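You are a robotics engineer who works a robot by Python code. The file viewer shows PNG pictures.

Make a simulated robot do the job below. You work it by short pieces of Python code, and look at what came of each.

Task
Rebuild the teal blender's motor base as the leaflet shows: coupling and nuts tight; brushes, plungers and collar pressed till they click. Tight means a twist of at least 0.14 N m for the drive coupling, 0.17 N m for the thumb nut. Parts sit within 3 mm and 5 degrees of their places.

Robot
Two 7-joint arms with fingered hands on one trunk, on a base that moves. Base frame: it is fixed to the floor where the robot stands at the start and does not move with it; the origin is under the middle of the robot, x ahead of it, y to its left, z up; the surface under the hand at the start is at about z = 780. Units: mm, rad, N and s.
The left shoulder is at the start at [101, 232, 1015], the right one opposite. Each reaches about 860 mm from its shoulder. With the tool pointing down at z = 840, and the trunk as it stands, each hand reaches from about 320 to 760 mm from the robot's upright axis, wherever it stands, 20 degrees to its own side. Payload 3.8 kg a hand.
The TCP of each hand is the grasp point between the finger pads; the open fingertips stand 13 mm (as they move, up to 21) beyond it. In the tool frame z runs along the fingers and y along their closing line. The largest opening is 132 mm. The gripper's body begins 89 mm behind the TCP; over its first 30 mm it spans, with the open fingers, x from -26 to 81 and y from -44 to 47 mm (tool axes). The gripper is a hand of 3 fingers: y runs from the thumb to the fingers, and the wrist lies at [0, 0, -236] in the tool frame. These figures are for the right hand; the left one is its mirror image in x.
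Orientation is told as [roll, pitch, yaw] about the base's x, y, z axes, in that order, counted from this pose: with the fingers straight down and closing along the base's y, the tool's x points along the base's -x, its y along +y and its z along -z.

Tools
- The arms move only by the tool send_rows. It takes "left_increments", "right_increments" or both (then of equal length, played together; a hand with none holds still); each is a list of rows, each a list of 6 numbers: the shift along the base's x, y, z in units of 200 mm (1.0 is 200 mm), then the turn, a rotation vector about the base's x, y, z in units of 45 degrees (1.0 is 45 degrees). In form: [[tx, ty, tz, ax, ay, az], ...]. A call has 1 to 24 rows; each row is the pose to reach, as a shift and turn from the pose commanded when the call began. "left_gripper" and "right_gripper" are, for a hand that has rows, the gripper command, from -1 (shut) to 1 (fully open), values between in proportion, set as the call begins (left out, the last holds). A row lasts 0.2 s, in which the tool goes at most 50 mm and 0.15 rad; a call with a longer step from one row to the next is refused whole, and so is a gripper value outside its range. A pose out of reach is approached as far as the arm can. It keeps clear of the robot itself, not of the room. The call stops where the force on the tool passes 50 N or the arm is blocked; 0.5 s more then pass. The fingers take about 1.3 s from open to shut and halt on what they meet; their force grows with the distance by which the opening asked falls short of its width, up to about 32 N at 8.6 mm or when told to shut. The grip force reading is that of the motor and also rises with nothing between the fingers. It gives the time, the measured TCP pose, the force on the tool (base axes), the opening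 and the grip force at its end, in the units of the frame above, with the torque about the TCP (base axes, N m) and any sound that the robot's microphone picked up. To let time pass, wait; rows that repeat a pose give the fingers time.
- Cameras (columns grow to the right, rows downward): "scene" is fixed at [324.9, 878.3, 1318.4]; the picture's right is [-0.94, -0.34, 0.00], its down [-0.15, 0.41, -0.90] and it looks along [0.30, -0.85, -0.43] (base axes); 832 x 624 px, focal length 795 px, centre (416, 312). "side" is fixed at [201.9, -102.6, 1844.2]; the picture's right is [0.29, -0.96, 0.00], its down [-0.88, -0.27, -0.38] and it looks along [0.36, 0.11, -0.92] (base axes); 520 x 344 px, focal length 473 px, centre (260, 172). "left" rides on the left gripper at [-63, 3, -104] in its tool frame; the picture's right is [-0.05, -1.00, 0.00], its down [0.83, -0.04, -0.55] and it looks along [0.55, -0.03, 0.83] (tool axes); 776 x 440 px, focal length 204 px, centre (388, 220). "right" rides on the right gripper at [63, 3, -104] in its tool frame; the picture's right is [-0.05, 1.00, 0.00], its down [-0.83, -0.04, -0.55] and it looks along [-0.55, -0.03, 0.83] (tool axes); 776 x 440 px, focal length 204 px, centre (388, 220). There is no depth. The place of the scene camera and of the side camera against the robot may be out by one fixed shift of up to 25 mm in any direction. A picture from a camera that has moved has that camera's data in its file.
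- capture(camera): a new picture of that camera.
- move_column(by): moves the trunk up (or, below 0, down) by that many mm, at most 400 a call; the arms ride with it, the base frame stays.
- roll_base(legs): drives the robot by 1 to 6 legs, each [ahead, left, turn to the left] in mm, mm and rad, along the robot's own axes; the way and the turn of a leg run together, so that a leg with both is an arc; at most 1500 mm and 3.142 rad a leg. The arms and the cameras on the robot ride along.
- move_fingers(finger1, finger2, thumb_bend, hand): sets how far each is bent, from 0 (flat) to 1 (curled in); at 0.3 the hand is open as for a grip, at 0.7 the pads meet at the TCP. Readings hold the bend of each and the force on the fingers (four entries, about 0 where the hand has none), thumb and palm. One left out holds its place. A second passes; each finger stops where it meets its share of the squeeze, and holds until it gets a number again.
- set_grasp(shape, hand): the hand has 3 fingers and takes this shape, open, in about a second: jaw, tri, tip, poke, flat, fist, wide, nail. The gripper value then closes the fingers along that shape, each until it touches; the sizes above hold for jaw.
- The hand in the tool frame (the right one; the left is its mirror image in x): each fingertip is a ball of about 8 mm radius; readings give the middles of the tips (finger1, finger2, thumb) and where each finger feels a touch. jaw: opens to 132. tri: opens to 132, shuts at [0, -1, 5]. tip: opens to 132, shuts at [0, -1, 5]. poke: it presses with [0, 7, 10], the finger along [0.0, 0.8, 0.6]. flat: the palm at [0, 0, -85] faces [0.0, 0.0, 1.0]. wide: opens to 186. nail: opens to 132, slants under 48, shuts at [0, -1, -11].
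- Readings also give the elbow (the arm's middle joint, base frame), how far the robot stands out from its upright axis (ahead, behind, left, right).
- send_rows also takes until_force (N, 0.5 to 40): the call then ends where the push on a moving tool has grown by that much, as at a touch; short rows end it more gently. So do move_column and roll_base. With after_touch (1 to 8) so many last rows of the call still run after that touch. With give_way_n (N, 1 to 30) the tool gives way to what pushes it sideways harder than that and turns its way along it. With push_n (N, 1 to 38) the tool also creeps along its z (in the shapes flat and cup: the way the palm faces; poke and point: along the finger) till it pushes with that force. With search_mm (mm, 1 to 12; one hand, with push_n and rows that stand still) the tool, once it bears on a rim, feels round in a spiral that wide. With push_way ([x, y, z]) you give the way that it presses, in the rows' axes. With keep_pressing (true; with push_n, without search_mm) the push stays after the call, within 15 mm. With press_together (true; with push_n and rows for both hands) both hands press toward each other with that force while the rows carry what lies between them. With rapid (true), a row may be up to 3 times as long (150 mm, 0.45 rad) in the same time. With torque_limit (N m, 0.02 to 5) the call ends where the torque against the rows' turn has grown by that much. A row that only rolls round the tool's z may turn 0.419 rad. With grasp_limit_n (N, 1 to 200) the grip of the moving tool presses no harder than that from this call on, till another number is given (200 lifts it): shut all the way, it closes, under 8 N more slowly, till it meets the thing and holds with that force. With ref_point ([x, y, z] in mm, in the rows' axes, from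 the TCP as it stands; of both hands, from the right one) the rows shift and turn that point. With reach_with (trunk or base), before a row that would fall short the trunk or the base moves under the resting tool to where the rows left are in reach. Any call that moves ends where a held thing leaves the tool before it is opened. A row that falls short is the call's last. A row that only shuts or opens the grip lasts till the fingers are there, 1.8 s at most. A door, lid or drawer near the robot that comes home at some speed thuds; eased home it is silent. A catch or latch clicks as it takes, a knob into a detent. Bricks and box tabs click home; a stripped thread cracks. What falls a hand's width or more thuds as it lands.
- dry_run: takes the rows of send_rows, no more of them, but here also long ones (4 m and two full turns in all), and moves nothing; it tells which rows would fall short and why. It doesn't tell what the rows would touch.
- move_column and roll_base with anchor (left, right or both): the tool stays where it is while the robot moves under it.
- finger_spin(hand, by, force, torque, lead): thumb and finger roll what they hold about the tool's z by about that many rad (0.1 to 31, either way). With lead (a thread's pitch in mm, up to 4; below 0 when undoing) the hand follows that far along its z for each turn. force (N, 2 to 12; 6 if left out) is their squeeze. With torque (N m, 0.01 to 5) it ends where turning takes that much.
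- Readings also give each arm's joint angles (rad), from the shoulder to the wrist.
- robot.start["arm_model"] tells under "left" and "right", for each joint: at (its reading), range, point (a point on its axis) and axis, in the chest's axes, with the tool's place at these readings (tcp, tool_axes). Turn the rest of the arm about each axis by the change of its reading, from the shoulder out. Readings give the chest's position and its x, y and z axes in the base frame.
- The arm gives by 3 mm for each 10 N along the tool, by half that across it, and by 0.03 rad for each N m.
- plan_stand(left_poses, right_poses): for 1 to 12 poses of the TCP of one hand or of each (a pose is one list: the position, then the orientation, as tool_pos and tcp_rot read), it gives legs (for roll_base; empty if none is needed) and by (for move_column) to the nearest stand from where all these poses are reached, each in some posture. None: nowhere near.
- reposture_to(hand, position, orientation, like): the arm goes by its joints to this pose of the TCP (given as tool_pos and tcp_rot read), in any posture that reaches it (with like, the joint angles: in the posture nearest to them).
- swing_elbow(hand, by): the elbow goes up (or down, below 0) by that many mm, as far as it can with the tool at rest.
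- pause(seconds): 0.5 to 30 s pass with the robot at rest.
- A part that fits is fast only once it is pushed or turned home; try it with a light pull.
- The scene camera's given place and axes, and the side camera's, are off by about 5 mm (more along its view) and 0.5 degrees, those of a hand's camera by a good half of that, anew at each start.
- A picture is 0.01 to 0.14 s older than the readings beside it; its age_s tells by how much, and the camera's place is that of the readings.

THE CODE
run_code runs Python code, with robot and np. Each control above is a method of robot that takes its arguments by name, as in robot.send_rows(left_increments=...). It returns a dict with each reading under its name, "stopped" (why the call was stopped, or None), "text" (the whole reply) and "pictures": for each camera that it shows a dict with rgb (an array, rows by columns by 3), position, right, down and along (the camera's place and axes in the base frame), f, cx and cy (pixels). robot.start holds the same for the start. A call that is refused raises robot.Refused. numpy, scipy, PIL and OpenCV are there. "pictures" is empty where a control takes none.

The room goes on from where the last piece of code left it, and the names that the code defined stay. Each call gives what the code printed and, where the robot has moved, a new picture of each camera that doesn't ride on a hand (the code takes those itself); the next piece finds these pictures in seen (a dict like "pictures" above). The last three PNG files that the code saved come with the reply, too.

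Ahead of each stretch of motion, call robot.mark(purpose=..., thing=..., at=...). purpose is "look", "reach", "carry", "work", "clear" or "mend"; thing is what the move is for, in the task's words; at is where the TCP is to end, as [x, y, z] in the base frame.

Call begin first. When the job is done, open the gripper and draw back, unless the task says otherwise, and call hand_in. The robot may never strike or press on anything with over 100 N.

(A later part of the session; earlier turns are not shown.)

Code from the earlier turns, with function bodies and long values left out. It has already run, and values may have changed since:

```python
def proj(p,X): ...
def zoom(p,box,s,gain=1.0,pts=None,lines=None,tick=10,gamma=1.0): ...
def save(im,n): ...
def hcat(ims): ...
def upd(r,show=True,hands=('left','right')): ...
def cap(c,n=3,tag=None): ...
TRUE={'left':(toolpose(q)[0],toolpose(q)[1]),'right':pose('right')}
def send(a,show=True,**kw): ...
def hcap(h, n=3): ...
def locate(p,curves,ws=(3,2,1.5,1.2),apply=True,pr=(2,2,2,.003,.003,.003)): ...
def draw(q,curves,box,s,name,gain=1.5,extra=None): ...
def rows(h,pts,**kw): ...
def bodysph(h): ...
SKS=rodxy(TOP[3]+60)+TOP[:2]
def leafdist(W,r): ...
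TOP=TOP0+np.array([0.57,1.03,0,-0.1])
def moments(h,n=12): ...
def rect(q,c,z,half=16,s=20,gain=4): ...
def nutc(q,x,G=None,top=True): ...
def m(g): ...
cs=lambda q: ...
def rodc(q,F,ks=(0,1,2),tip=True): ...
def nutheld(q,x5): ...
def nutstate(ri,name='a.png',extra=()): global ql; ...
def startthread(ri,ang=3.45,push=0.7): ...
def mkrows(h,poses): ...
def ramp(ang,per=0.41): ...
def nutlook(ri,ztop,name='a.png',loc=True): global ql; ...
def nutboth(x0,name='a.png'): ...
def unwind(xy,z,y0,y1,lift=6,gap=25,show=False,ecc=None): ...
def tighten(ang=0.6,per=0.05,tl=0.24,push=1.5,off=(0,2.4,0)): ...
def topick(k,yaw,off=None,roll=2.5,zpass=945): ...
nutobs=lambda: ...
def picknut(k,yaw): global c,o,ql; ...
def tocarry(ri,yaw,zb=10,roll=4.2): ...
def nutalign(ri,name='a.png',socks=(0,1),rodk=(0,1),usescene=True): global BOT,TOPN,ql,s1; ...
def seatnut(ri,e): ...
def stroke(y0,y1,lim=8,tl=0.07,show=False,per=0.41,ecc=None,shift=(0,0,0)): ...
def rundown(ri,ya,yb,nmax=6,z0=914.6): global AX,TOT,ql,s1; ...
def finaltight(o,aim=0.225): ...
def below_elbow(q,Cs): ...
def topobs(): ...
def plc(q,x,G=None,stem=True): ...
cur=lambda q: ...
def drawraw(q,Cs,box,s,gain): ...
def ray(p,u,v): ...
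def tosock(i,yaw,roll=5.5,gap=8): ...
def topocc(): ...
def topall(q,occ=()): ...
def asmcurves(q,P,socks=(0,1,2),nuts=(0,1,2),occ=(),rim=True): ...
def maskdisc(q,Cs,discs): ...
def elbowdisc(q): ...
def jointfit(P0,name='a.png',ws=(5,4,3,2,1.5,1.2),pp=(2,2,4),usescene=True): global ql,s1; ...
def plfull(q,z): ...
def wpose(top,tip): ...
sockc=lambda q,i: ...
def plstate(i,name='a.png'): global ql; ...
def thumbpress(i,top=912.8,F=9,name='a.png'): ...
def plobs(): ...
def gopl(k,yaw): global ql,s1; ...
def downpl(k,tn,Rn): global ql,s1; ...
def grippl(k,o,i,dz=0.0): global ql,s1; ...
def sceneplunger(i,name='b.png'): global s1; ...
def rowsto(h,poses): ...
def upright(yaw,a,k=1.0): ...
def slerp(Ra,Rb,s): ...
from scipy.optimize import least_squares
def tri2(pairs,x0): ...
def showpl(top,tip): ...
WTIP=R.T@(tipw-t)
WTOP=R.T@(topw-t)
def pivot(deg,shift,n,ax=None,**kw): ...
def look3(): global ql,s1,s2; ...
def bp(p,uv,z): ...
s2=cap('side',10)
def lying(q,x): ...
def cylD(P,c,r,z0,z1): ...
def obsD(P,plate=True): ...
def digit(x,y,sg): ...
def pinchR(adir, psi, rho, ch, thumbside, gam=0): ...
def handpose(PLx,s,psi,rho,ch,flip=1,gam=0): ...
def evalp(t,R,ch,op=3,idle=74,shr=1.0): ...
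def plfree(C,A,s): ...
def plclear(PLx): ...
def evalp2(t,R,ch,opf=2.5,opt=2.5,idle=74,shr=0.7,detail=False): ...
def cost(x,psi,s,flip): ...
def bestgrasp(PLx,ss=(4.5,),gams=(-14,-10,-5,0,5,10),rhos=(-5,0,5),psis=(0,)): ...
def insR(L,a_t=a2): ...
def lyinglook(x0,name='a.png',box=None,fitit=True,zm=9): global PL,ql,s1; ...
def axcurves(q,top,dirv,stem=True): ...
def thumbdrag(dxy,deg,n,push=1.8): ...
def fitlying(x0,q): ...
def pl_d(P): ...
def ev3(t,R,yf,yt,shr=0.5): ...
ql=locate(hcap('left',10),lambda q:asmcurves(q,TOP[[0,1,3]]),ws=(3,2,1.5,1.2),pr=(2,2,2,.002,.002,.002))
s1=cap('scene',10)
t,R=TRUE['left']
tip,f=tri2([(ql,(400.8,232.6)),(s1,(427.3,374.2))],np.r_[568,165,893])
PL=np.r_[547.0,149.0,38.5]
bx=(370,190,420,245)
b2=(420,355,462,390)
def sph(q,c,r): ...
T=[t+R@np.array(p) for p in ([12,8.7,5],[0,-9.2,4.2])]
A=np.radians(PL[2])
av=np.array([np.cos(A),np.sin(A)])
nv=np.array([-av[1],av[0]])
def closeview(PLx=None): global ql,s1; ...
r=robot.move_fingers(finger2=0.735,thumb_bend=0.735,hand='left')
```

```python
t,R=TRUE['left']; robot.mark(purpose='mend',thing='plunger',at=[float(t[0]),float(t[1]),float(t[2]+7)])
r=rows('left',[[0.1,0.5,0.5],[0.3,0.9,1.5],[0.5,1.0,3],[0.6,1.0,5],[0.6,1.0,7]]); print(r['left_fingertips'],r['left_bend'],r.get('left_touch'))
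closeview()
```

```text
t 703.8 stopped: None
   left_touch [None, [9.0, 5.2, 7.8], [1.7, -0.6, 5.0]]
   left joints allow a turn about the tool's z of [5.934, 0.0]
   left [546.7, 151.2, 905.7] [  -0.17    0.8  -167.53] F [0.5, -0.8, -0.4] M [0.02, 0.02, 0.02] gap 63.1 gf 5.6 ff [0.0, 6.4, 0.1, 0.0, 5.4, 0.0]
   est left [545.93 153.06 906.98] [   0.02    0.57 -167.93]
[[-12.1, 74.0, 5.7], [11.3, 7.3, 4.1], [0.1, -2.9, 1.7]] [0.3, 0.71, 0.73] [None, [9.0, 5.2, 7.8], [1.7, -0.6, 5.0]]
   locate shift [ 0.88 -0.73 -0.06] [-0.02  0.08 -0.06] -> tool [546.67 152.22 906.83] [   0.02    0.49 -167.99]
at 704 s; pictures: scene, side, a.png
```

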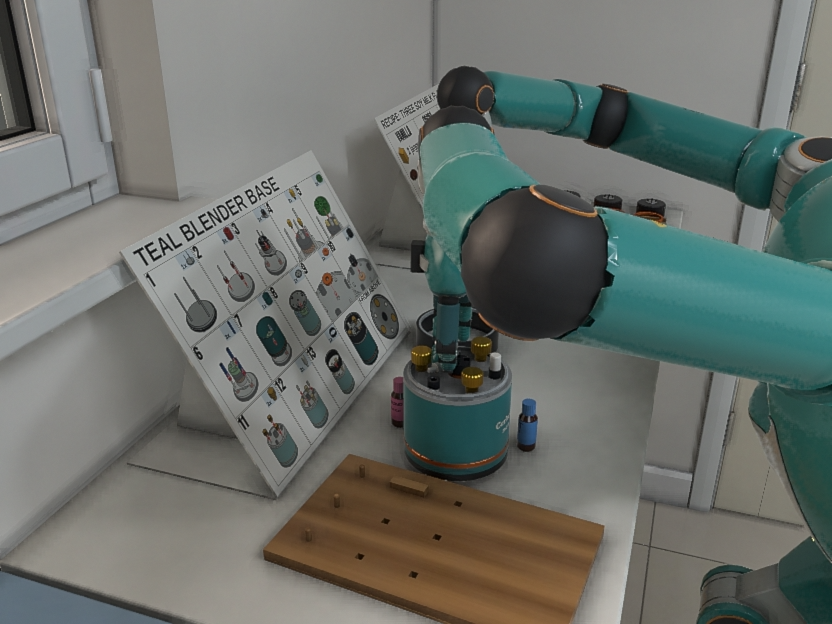

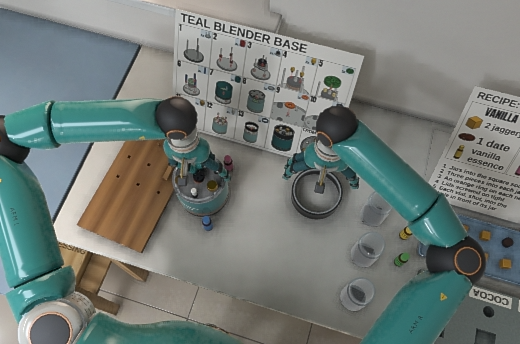

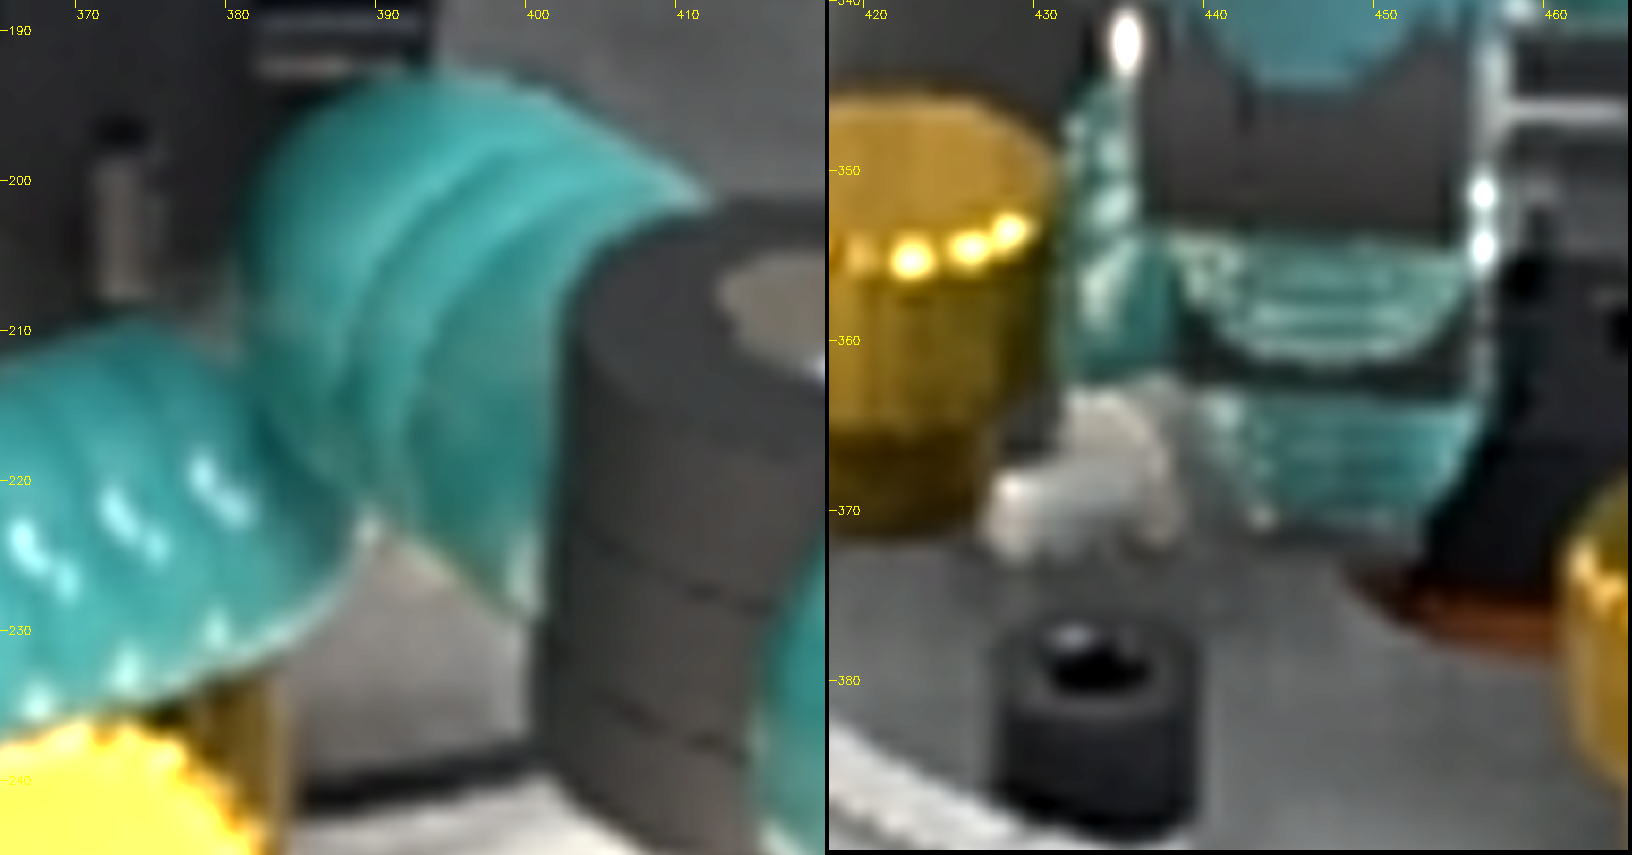

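```python
r=rows('left',[[0,0.1,3],[0,0.3,8],[0,0.5,15],[0,0.5,22],[0,0.5,27],[0,0.5,29]]); print(r['left_fingertips'],r['left_bend'],r.get('left_touch'))
VIEWS=[]
def heldlook(name='a.png',loc=True,zm=20):
    global ql,s1,s2
    q=hcap('left',6)
    ql=locate(q,lambda q:asmcurves(q,TOP[[0,1,3]]),ws=(4,3,2,1.5,1.2),pr=(2,2,2,.002,.002,.002)) if loc else q
    s1=cap('scene',10); t,R=TRUE['left']; top,tip=t+R@WTOP,t+R@WTIP; print('top',top,'tip',tip)
    u=proj(s1,(top+tip)/2); b2=(u[0]-22,u[1]-22,u[0]+22,u[1]+22)
    save(hcat([zoom(s1,b2,zm,1.8),drawraw(s1,axcurves(s1,top,tip-top),b2,zm,1.8)]),name)
    save(hcat([draw(ql,asmcurves(ql,TOP[[0,1,3]]),(270,80,500,290),4.2,None,1.5),drawraw(ql,axcurves(ql,top,tip-top),(360,185,425,245),15,1.8)]),'b.png')
    return t.copy(),R.copy(),s1
ad=np.array([0.67,-0.74,0.]); WTOP=np.array([5.6,2.0,7.6])-5*ad; WTIP=WTOP+26*ad
VIEWS.append(heldlook())
```

```text
t 705.5 stopped: None
   left_touch [None, [8.0, 4.7, 7.5], [2.5, -0.8, 5.2]]
   left joints allow a turn about the tool's z of [5.934, 0.0]
   left [547.3, 153.5, 935.5] [  -0.17    0.8  -167.53] F [-0.4, 0.2, 0.0] M [0.0, -0.02, 0.01] gap 62.9 gf 5.3 ff [0.0, 6.4, 0.0, 0.0, 5.5, 0.1]
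   est left [546.7  152.76 935.82] [   0.01    0.5  -167.97]
[[-12.1, 74.0, 5.7], [11.3, 7.3, 4.1], [0.1, -2.9, 1.7]] [0.3, 0.71, 0.73] [None, [8.0, 4.7, 7.5], [2.5, -0.8, 5.2]]
   locate shift [ 1.39  2.47 -0.02] [-0.6   0.35 -0.02] -> tool [547.46 154.1  935.27] [   0.53    0.04 -167.98]
top [550.87 148.92 927.73] tip [563.88 171.37 927.56]
at 706 s; pictures: scene, side, a.png, b.png
```

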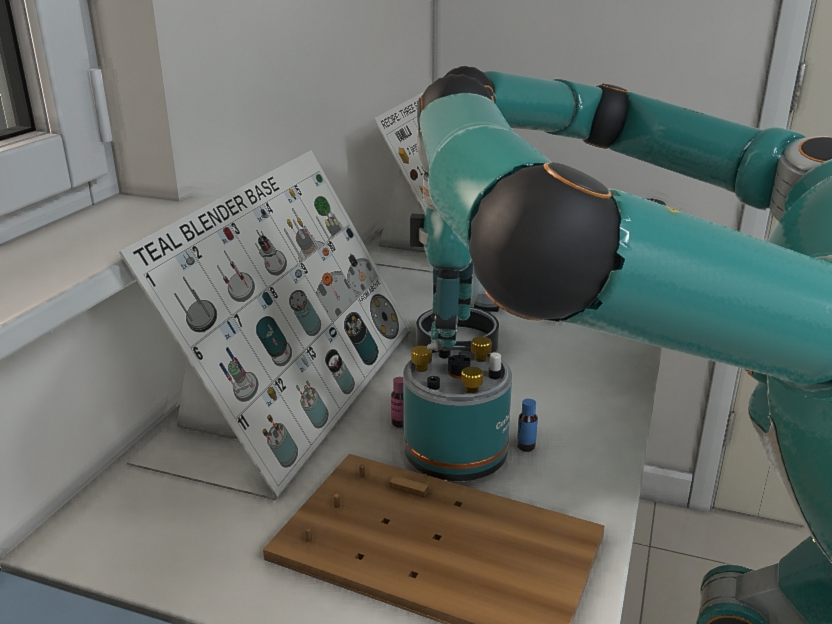

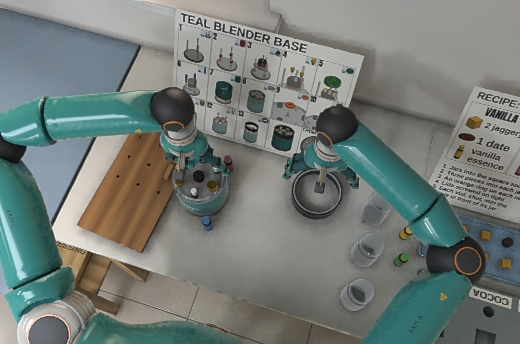

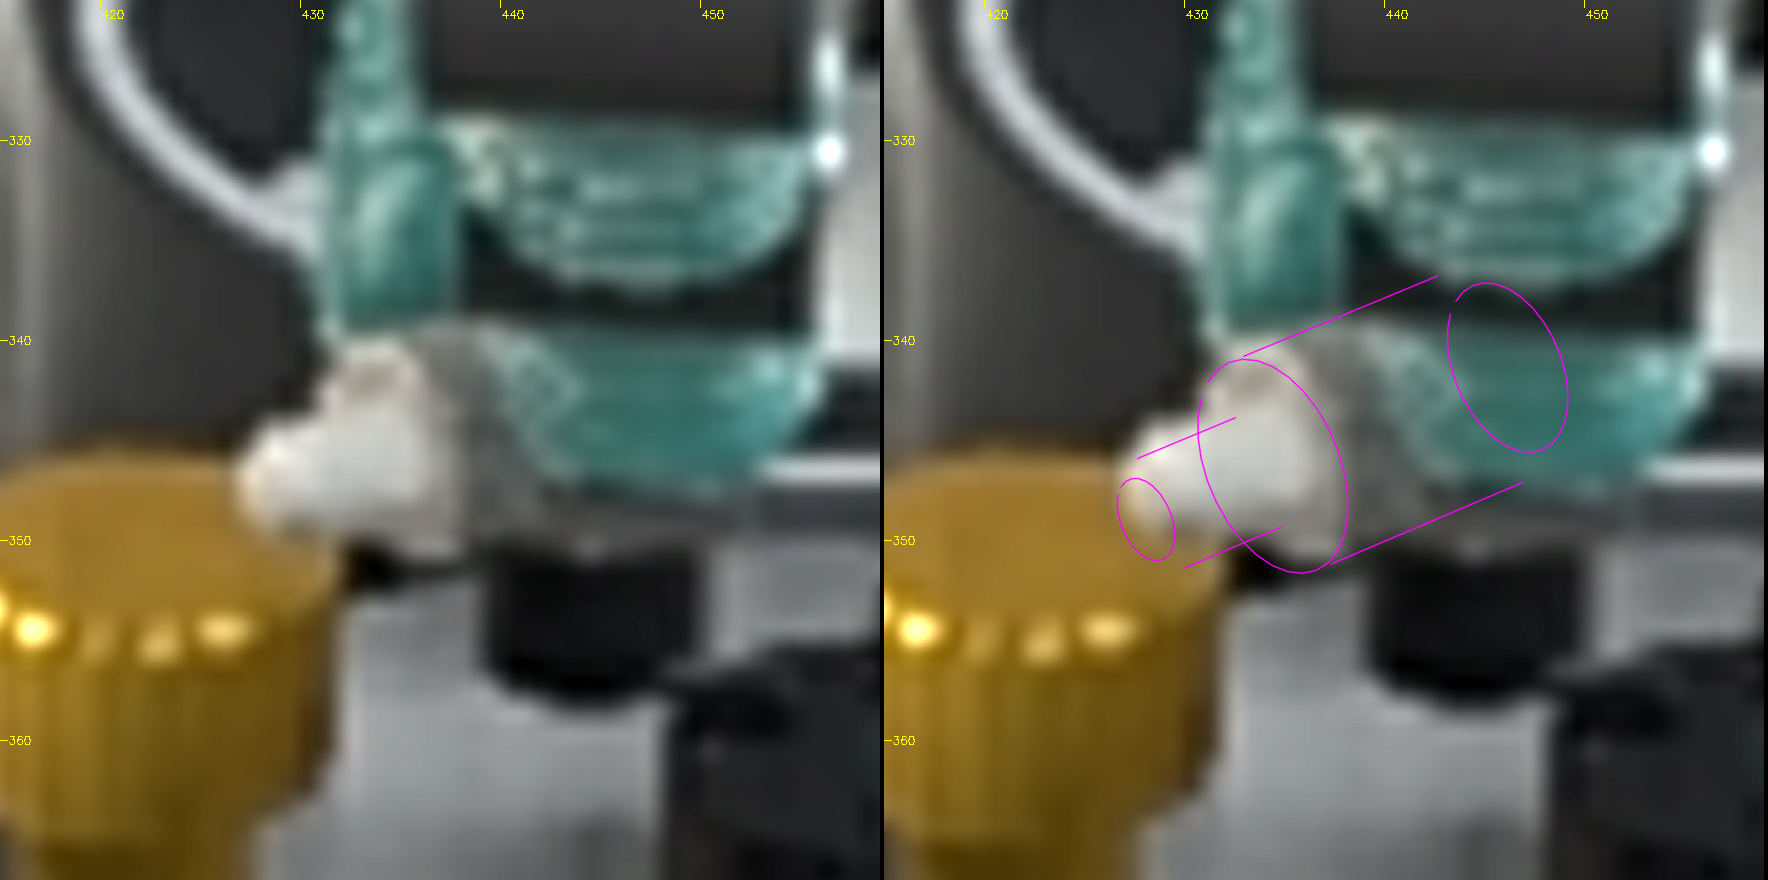

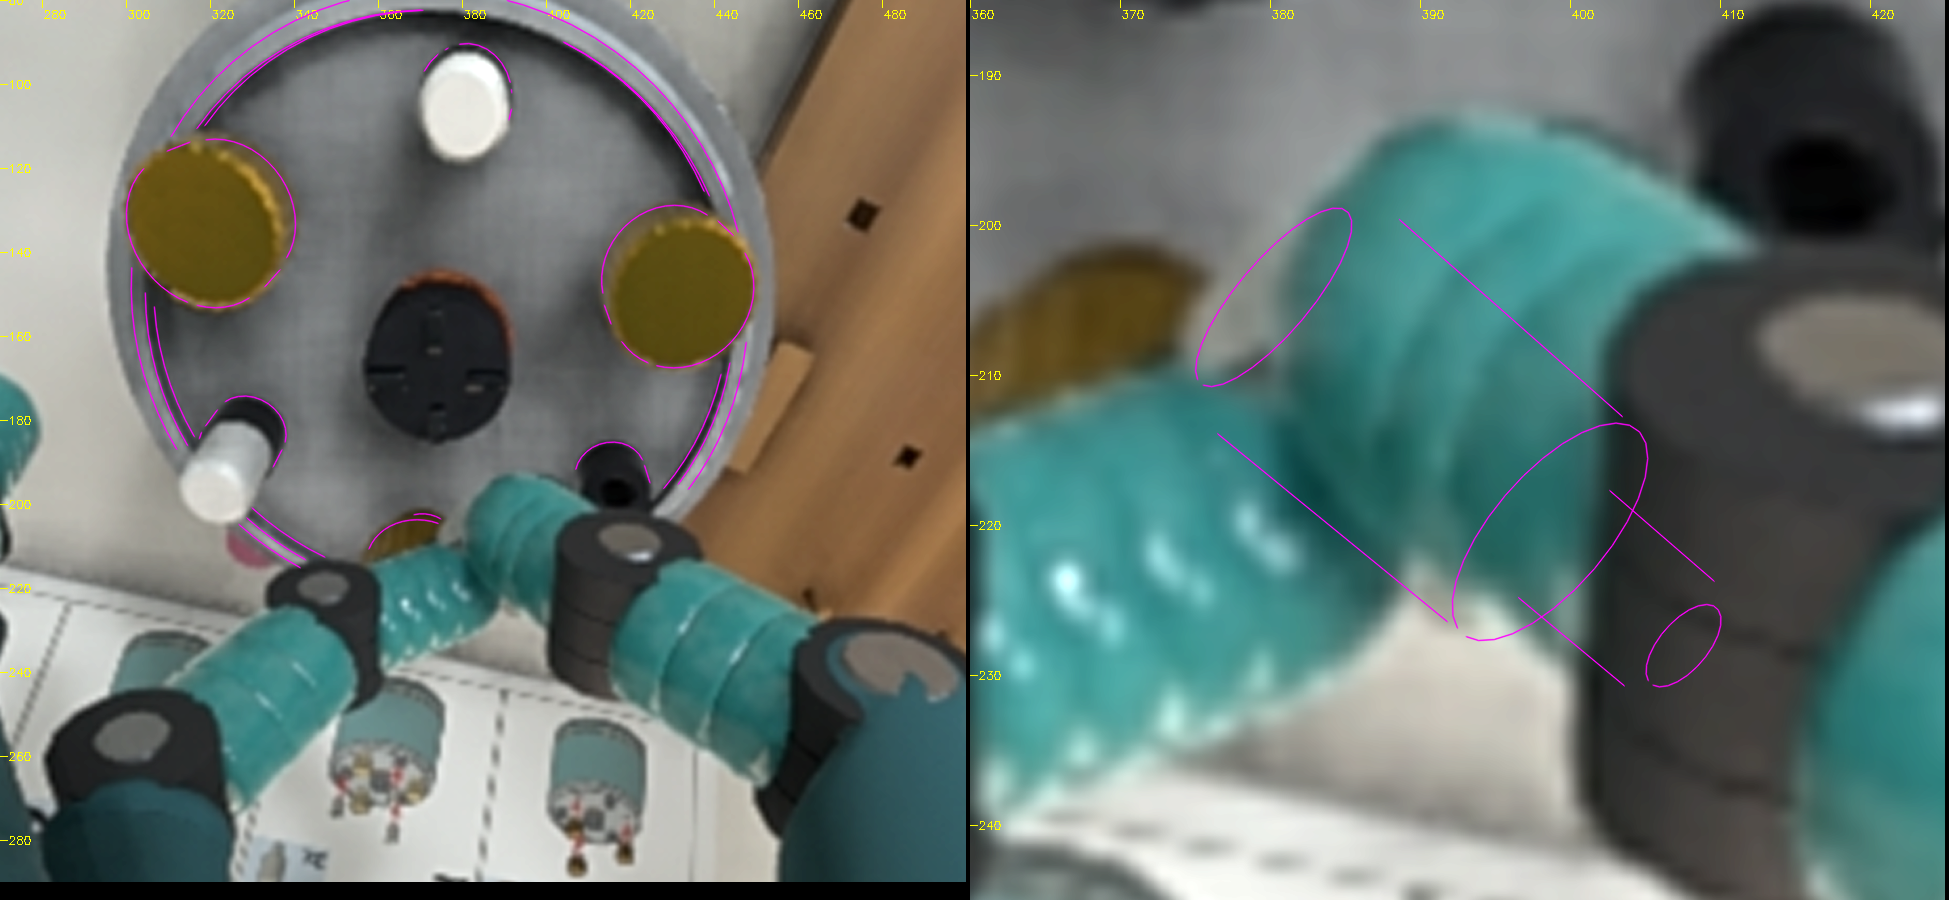

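```python
for z in(900,950,1000,1040): print(z,bp(s1,(0,345),z).round(),bp(s1,(135,278),z).round())
t,R=TRUE['left']
# refine from the scene view: tip and shoulder centre
def fitheld(obs,w0,prior=(1,1,1,0.08,0.08)):
    top0,tip0=w0; a0=(tip0-top0)/26; e1=np.cross(a0,[0,0,1.]); e1/=np.linalg.norm(e1); e2=np.cross(a0,e1)
    def mk(x):
        a=a0+x[3]*e1+x[4]*e2; a/=np.linalg.norm(a); c=top0+5*a0+x[:3]; return c-5*a,a
    def rs(x):
        top,a=mk(x); r=[(proj(p,t+R@(top+s*a))-np.array(uv))*w for (t,R,p),s,uv,w in obs]
        return np.concatenate(r+[0.4*x/np.array(prior)])
    s=least_squares(rs,np.zeros(5)); top,a=mk(s.x); print('res',s.fun[:-5].round(2),'top',top,'dir',a); return top,top+26*a
OBS=[(VIEWS[0],26,(428.7,347.4),1),(VIEWS[0],17,(434.6,345.4),1),((t,R,ql),0,(380.2,205.0),0.7)]
W0=(WTOP.copy(),WTIP.copy()); WTOP,WTIP=fitheld(OBS,W0); ad=(WTIP-WTOP)/26
def leftsph(yf=7,yt=3.5):
    F=digit(12,yf,1); T=digit(0,yt,-1); F[:,1]+=np.r_[np.zeros(1),np.zeros(32)]; return np.vstack([F,T,digit(-12,74,1),bodysph('left')])
def evL(t,R):
    S=leftsph(); P=S[:,:3]@R.T+t; o={k:round(float((v-S[:,3]).min()),1) for k,v in obsD(P).items()}; o['leaf']=round(float(leafdist(P,S[:,3]).min()),1); o['table']=round(float((P[:,2]-S[:,3]).min()-795),1)
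    return sorted(o.items(),key=lambda kv:kv[1])[:4]+[('leaf',o['leaf'])]
for L in(45,52,60,70):
    Ri=insR(L,ad); ti=np.r_[SKS[0],896.56-6]-Ri@WTIP; pc=t+R@(WTOP+5*ad); pe=np.r_[SKS[0]*0.75+TOP[:2]*0.25,945.]
    W=[]
    for s in np.linspace(0,1,7)[1:]:
        Rq=slerp(R,Ri,s); p=pc+(pe-pc)*s+[0,0,10*np.sin(np.pi*s)]; W.append((p-Rq@(WTOP+5*ad),Rq))
    d=robot.dry_run(left_increments=rowsto('left',W+[(ti,Ri)]))
    print(L,evL(ti,Ri),[evL(*w)[0] for w in W],min(evL(*w)[-1][1] for w in W),'\n   ',d['text'][:250])
```

```text
900 [1047.  273.] [1024.   58.]
950 [963. 344.] [943. 154.]
1000 [878. 415.] [861. 250.]
1040 [811. 472.] [796. 328.]
res [-0.16  0.14  0.1  -0.07 -0.04 -0.05] top [2.3  5.7  7.45] dir [ 0.65 -0.76 -0.07]
45 [('plate', 0.4), ('ring', 1.2), ('s0', 2.8), ('nut0', 12.5), ('leaf', 21.8)] [('nut0', 17.9), ('nut0', 24.5), ('nut0', 29.8), ('nut0', 32.1), ('nut1', 30.5), ('s0', 23.0)] 24.1 
    left hand would fall short: row 7 (row 7: joint 6 at its end (1 is at the shoulder); short by 23.0 mm and 0.017 rad; the last pose is in reach with the trunk moved by -50.0 mm; with reach_with the robot looks for a place from which the rows are in re
52 [('plate', -0.3), ('ring', 0.4), ('s0', 2.8), ('nut0', 14.0), ('leaf', 47.4)] [('nut0', 18.0), ('nut0', 24.7), ('nut0', 29.8), ('nut0', 32.4), ('nut1', 28.5), ('nut1', 22.3)] 51.2 
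    every row is in reach
left fingertips at the last pose, as now bent (base frame): [[584.0, 158.0, 978.0], [563.0, 173.0, 912.0], [552.0, 184.0, 912.0]]
60 [('plate', -1.0), ('ring', -0.6), ('s0', 2.8), ('nut0', 15.4), ('leaf', 66.3)] [('nut0', 18.1), ('nut0', 24.8), ('nut0', 29.9), ('nut1', 31.5), ('nut1', 26.0), ('nut1', 19.4)] 81.2 
    every row is in reach
left fingertips at the last pose, as now bent (base frame): [[586.0, 163.0, 978.0], [563.0, 174.0, 912.0], [551.0, 184.0, 912.0]]
70 [('ring', -2.2), ('plate', -2.1), ('s0', 2.8), ('nut0', 15.5), ('leaf', 83.9)] [('nut0', 18.2), ('nut0', 25.1), ('nut0', 30.2), ('nut1', 29.0), ('nut1', 22.8), ('nut1', 15.8)] 103.6 
    every row is in reach
left fingertips at the last pose, as now bent (base frame): [[588.0, 168.0, 978.0], [563.0, 176.0, 912.0], [549.0, 183.0, 912.0]]
at 706 s; pictures: scene, side
```

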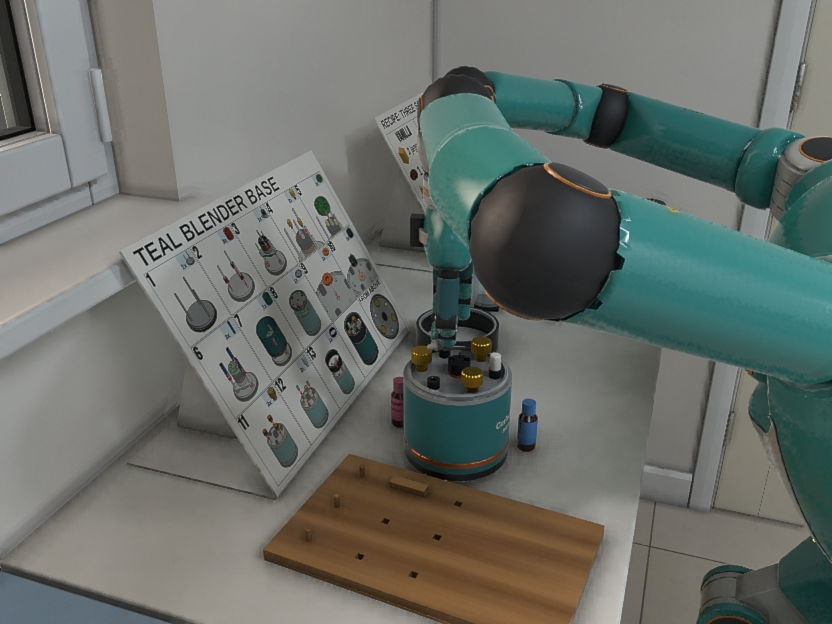

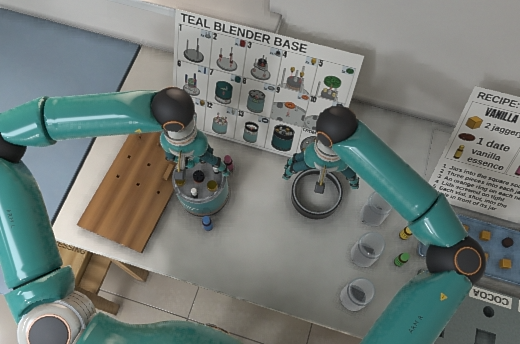

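```python
LZ=56; t,R=TRUE['left']; Ri=insR(LZ,ad); pc=t+R@(WTOP+5*ad); pe=np.r_[SKS[0]*0.7+TOP[:2]*0.3,942.]
def turnposes(s0,s1_,n):
    W=[]
    for s in np.linspace(s0,s1_,n+1)[1:]:
        Rq=slerp(R_a,Ri,s); p=pc+(pe-pc)*s+[0,0,4*np.sin(np.pi*s)]; W.append((p-Rq@(WTOP+5*ad),Rq))
    return W
R_a=R.copy(); W=turnposes(0,0.5,9); print([evL(*w)[0] for w in W])
robot.mark(purpose='carry',thing='plunger',at=[float(v) for v in np.r_[SKS[0],900]-Ri@WTIP])
r=send({'left_increments':rowsto('left',W)}); print(r['left_fingertips'],r['left_bend'],r.get('left_touch'),r['left_elbow'],r['left_joint angles'])
VIEWS.append(heldlook())
```

```text
[('nut0', 12.0), ('nut0', 13.4), ('nut0', 14.8), ('nut0', 16.2), ('nut0', 17.6), ('nut0', 19.0), ('nut0', 20.4), ('nut0', 21.7), ('nut0', 23.0)]
t 707.8 stopped: None
   left_touch [None, [8.9, 4.8, 8.4], [3.1, -1.9, 5.8]]
   left joints allow a turn about the tool's z of [5.76, -0.698]
   left [548.0, 163.1, 946.6] [  37.47  -29.22 -179.74] F [0.2, -0.5, 1.1] M [0.04, -0.03, 0.04] gap 62.9 gf 6.1 ff [0.1, 6.6, 0.1, 0.0, 5.8, 0.0]
   est left [548.96 165.57 945.77] [ 38.54 -29.33 179.45]
[[-12.1, 74.0, 5.7], [11.3, 7.3, 4.1], [0.1, -2.9, 1.7]] [0.3, 0.71, 0.73] [None, [8.9, 4.8, 8.4], [3.1, -1.9, 5.8]] [386.5, 466.0, 1089.4] [2.033, 1.374, -1.312, 1.559, -0.592, 1.539, 2.417]
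   locate shift [-0.31 -0.83  0.16] [0.11 0.14 0.2 ] -> tool [548.61 164.98 945.8 ] [ 38.42 -29.47 179.71]
top [549.45 155.88 942.68] tip [558.87 172.41 924.96]
at 708 s; pictures: scene, side, a.png, b.png
```

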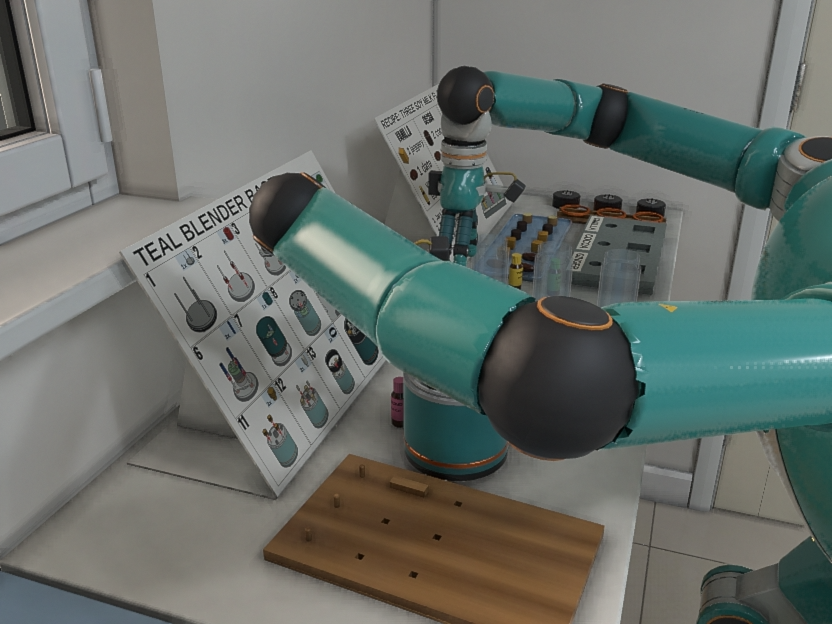

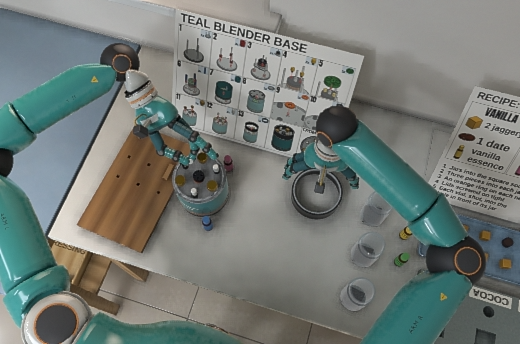

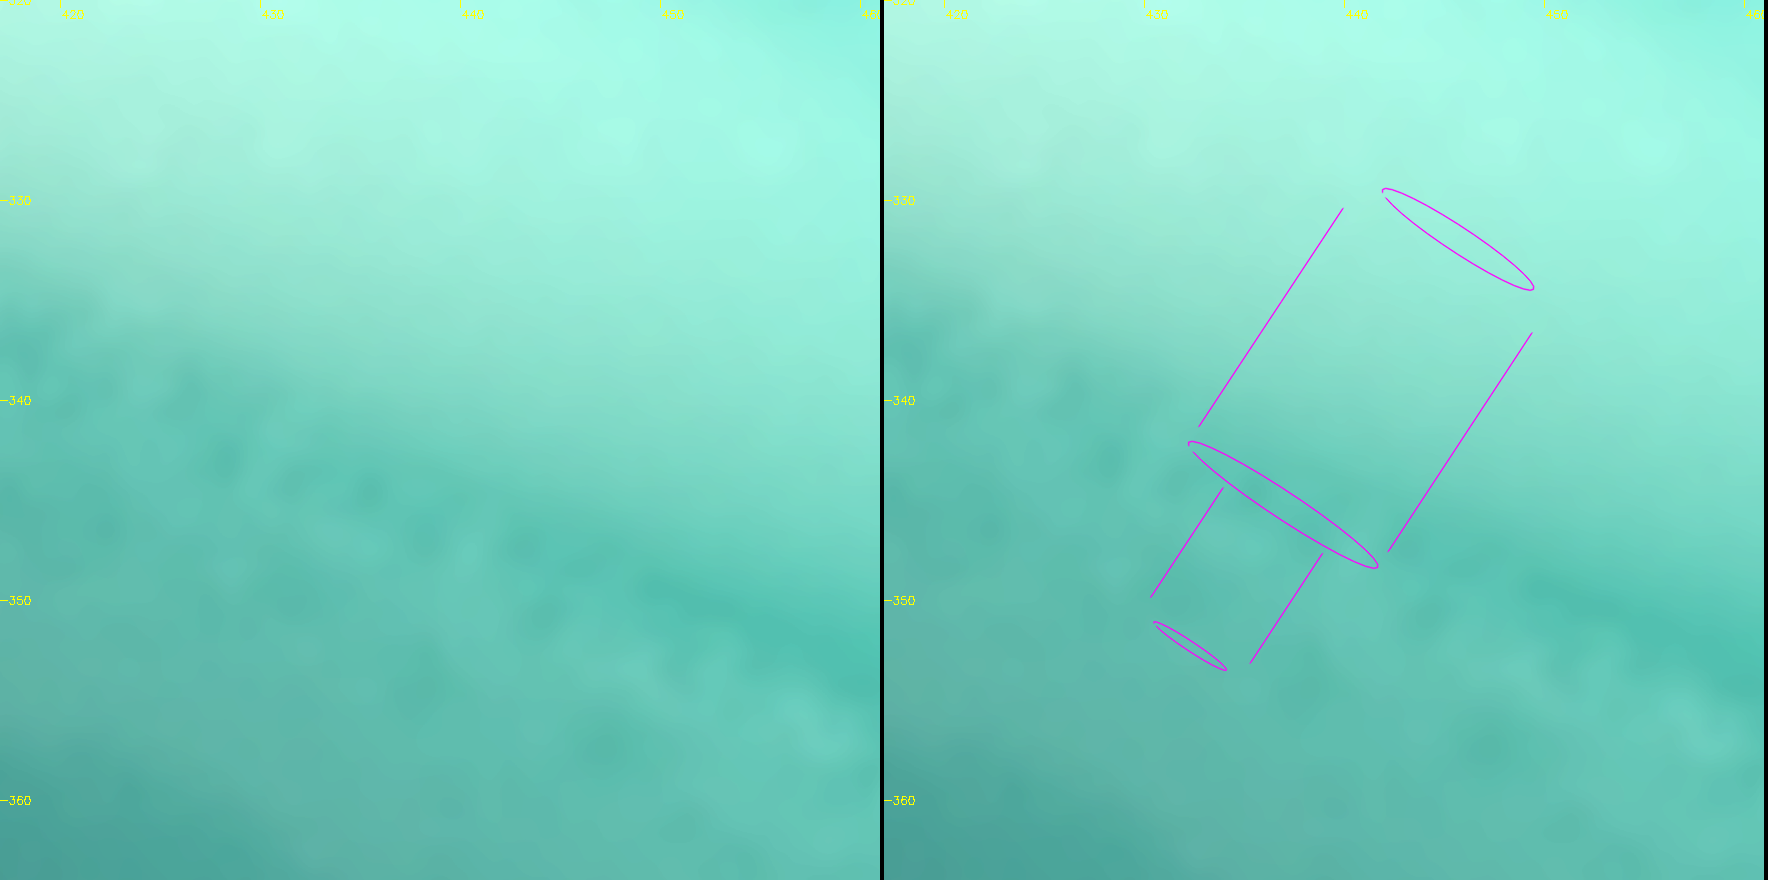

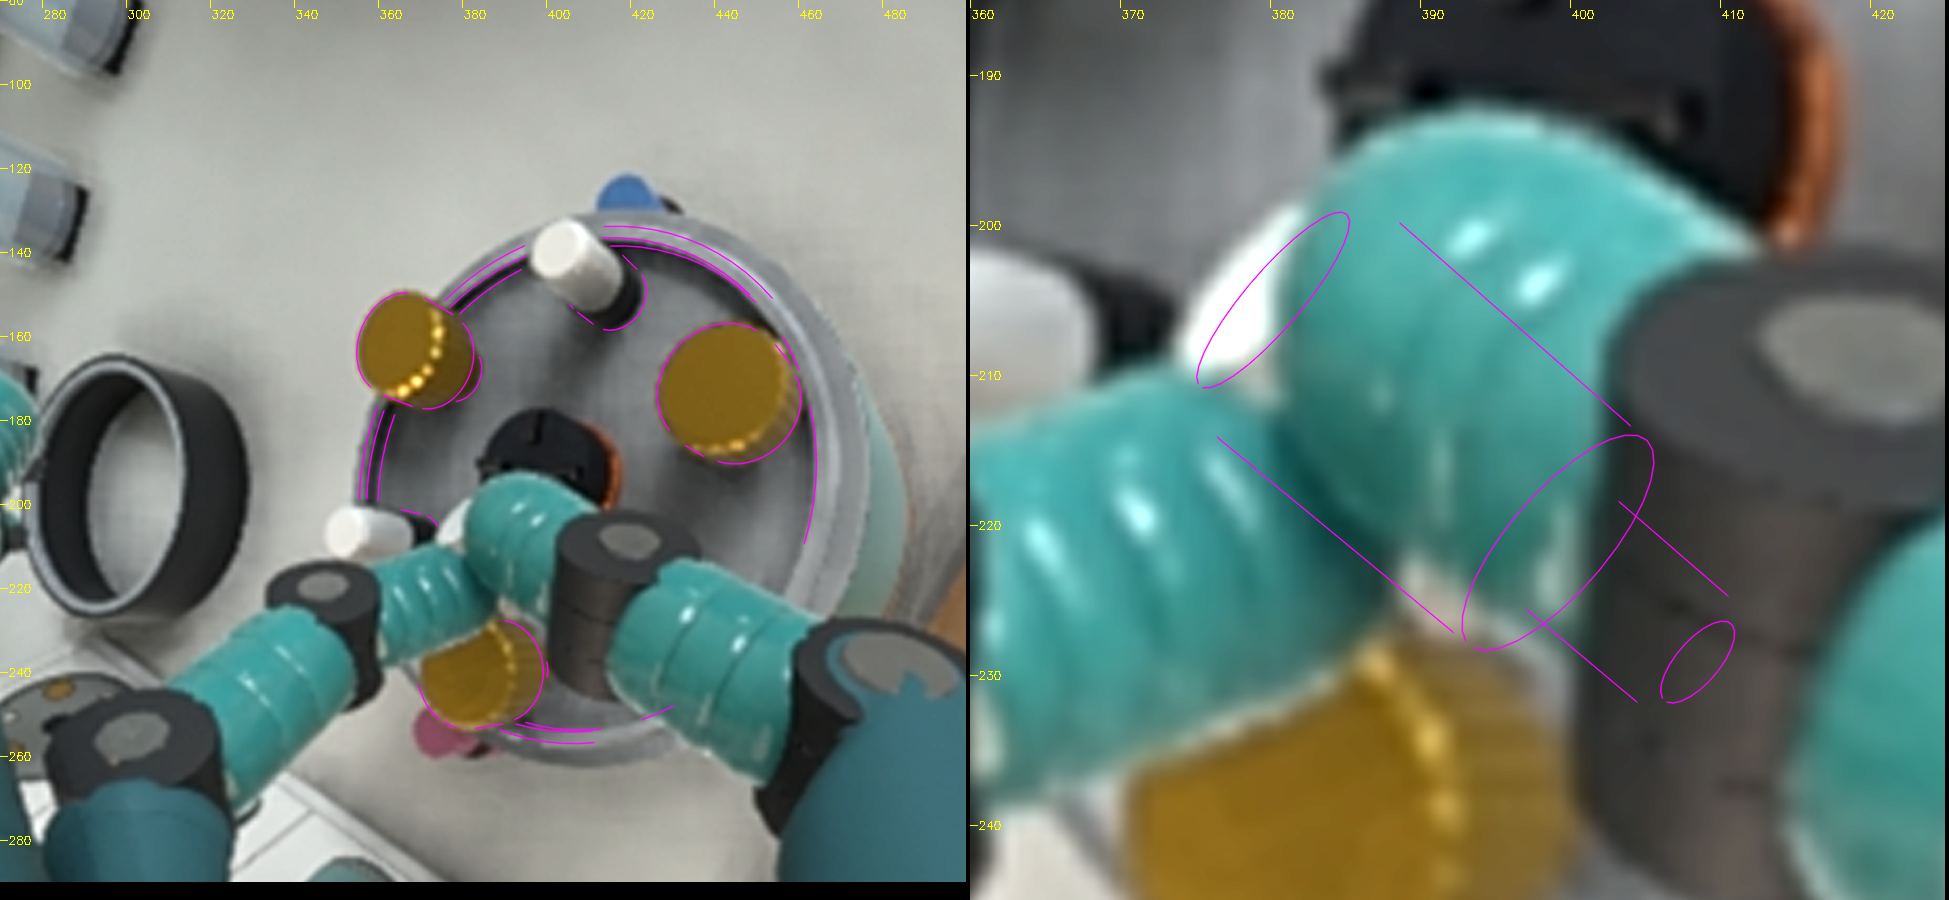

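```python
VIEWS.pop()
W=turnposes(0.5,1,9); print([evL(*w)[0] for w in W],min(evL(*w)[-1][1] for w in W))
d=robot.dry_run(left_increments=rowsto('left',W)); print(d['text'][:120])
if 'every row' in d['text']:
    r=send({'left_increments':rowsto('left',W)}); print(r['left_fingertips'],r['left_bend'],r.get('left_touch'),r['left_elbow'],r['left_joint angles'])
    v=heldlook()
```

```text
[('nut0', 24.2), ('nut0', 25.3), ('nut0', 25.8), ('nut1', 25.1), ('nut1', 23.9), ('nut1', 22.6), ('nut1', 21.0), ('nut1', 19.4), ('nut1', 17.7)] 64.4
every row is in reach
left fingertips at the last pose, as now bent (base frame): [[581.0, 151.0, 1009.0], [559.0, 164.0
t 710.0 stopped: None
   left_touch [None, [9.2, 4.2, 8.3], [2.9, -2.2, 6.7]]
   left joints allow a turn about the tool's z of [5.585, -1.047]
   left [549.6, 176.1, 943.5] [ 94.37 -40.51 143.07] F [0.3, 0.3, 0.5] M [-0.01, 0.04, 0.01] gap 62.9 gf 6.1 ff [0.0, 6.8, 0.0, 0.0, 6.1, 0.0]
   est left [549.8  176.05 943.62] [ 95.11 -40.45 142.66]
[[-12.1, 74.0, 5.7], [11.3, 7.3, 4.1], [0.1, -2.9, 1.7]] [0.3, 0.71, 0.73] [None, [9.2, 4.2, 8.3], [2.9, -2.2, 6.7]] [401.2, 460.6, 997.9] [1.681, 1.232, -1.281, 1.248, 0.038, 1.768, 2.058]
   locate shift [ 2.24 -0.54  1.51] [ 0.63  0.12 -0.92] -> tool [550.13 176.31 943.94] [ 94.56 -40.93 142.11]
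top [550.48 167.22 947.17] tip [550.44 167.56 921.18]
at 710 s; pictures: scene, side, a.png, b.png
```

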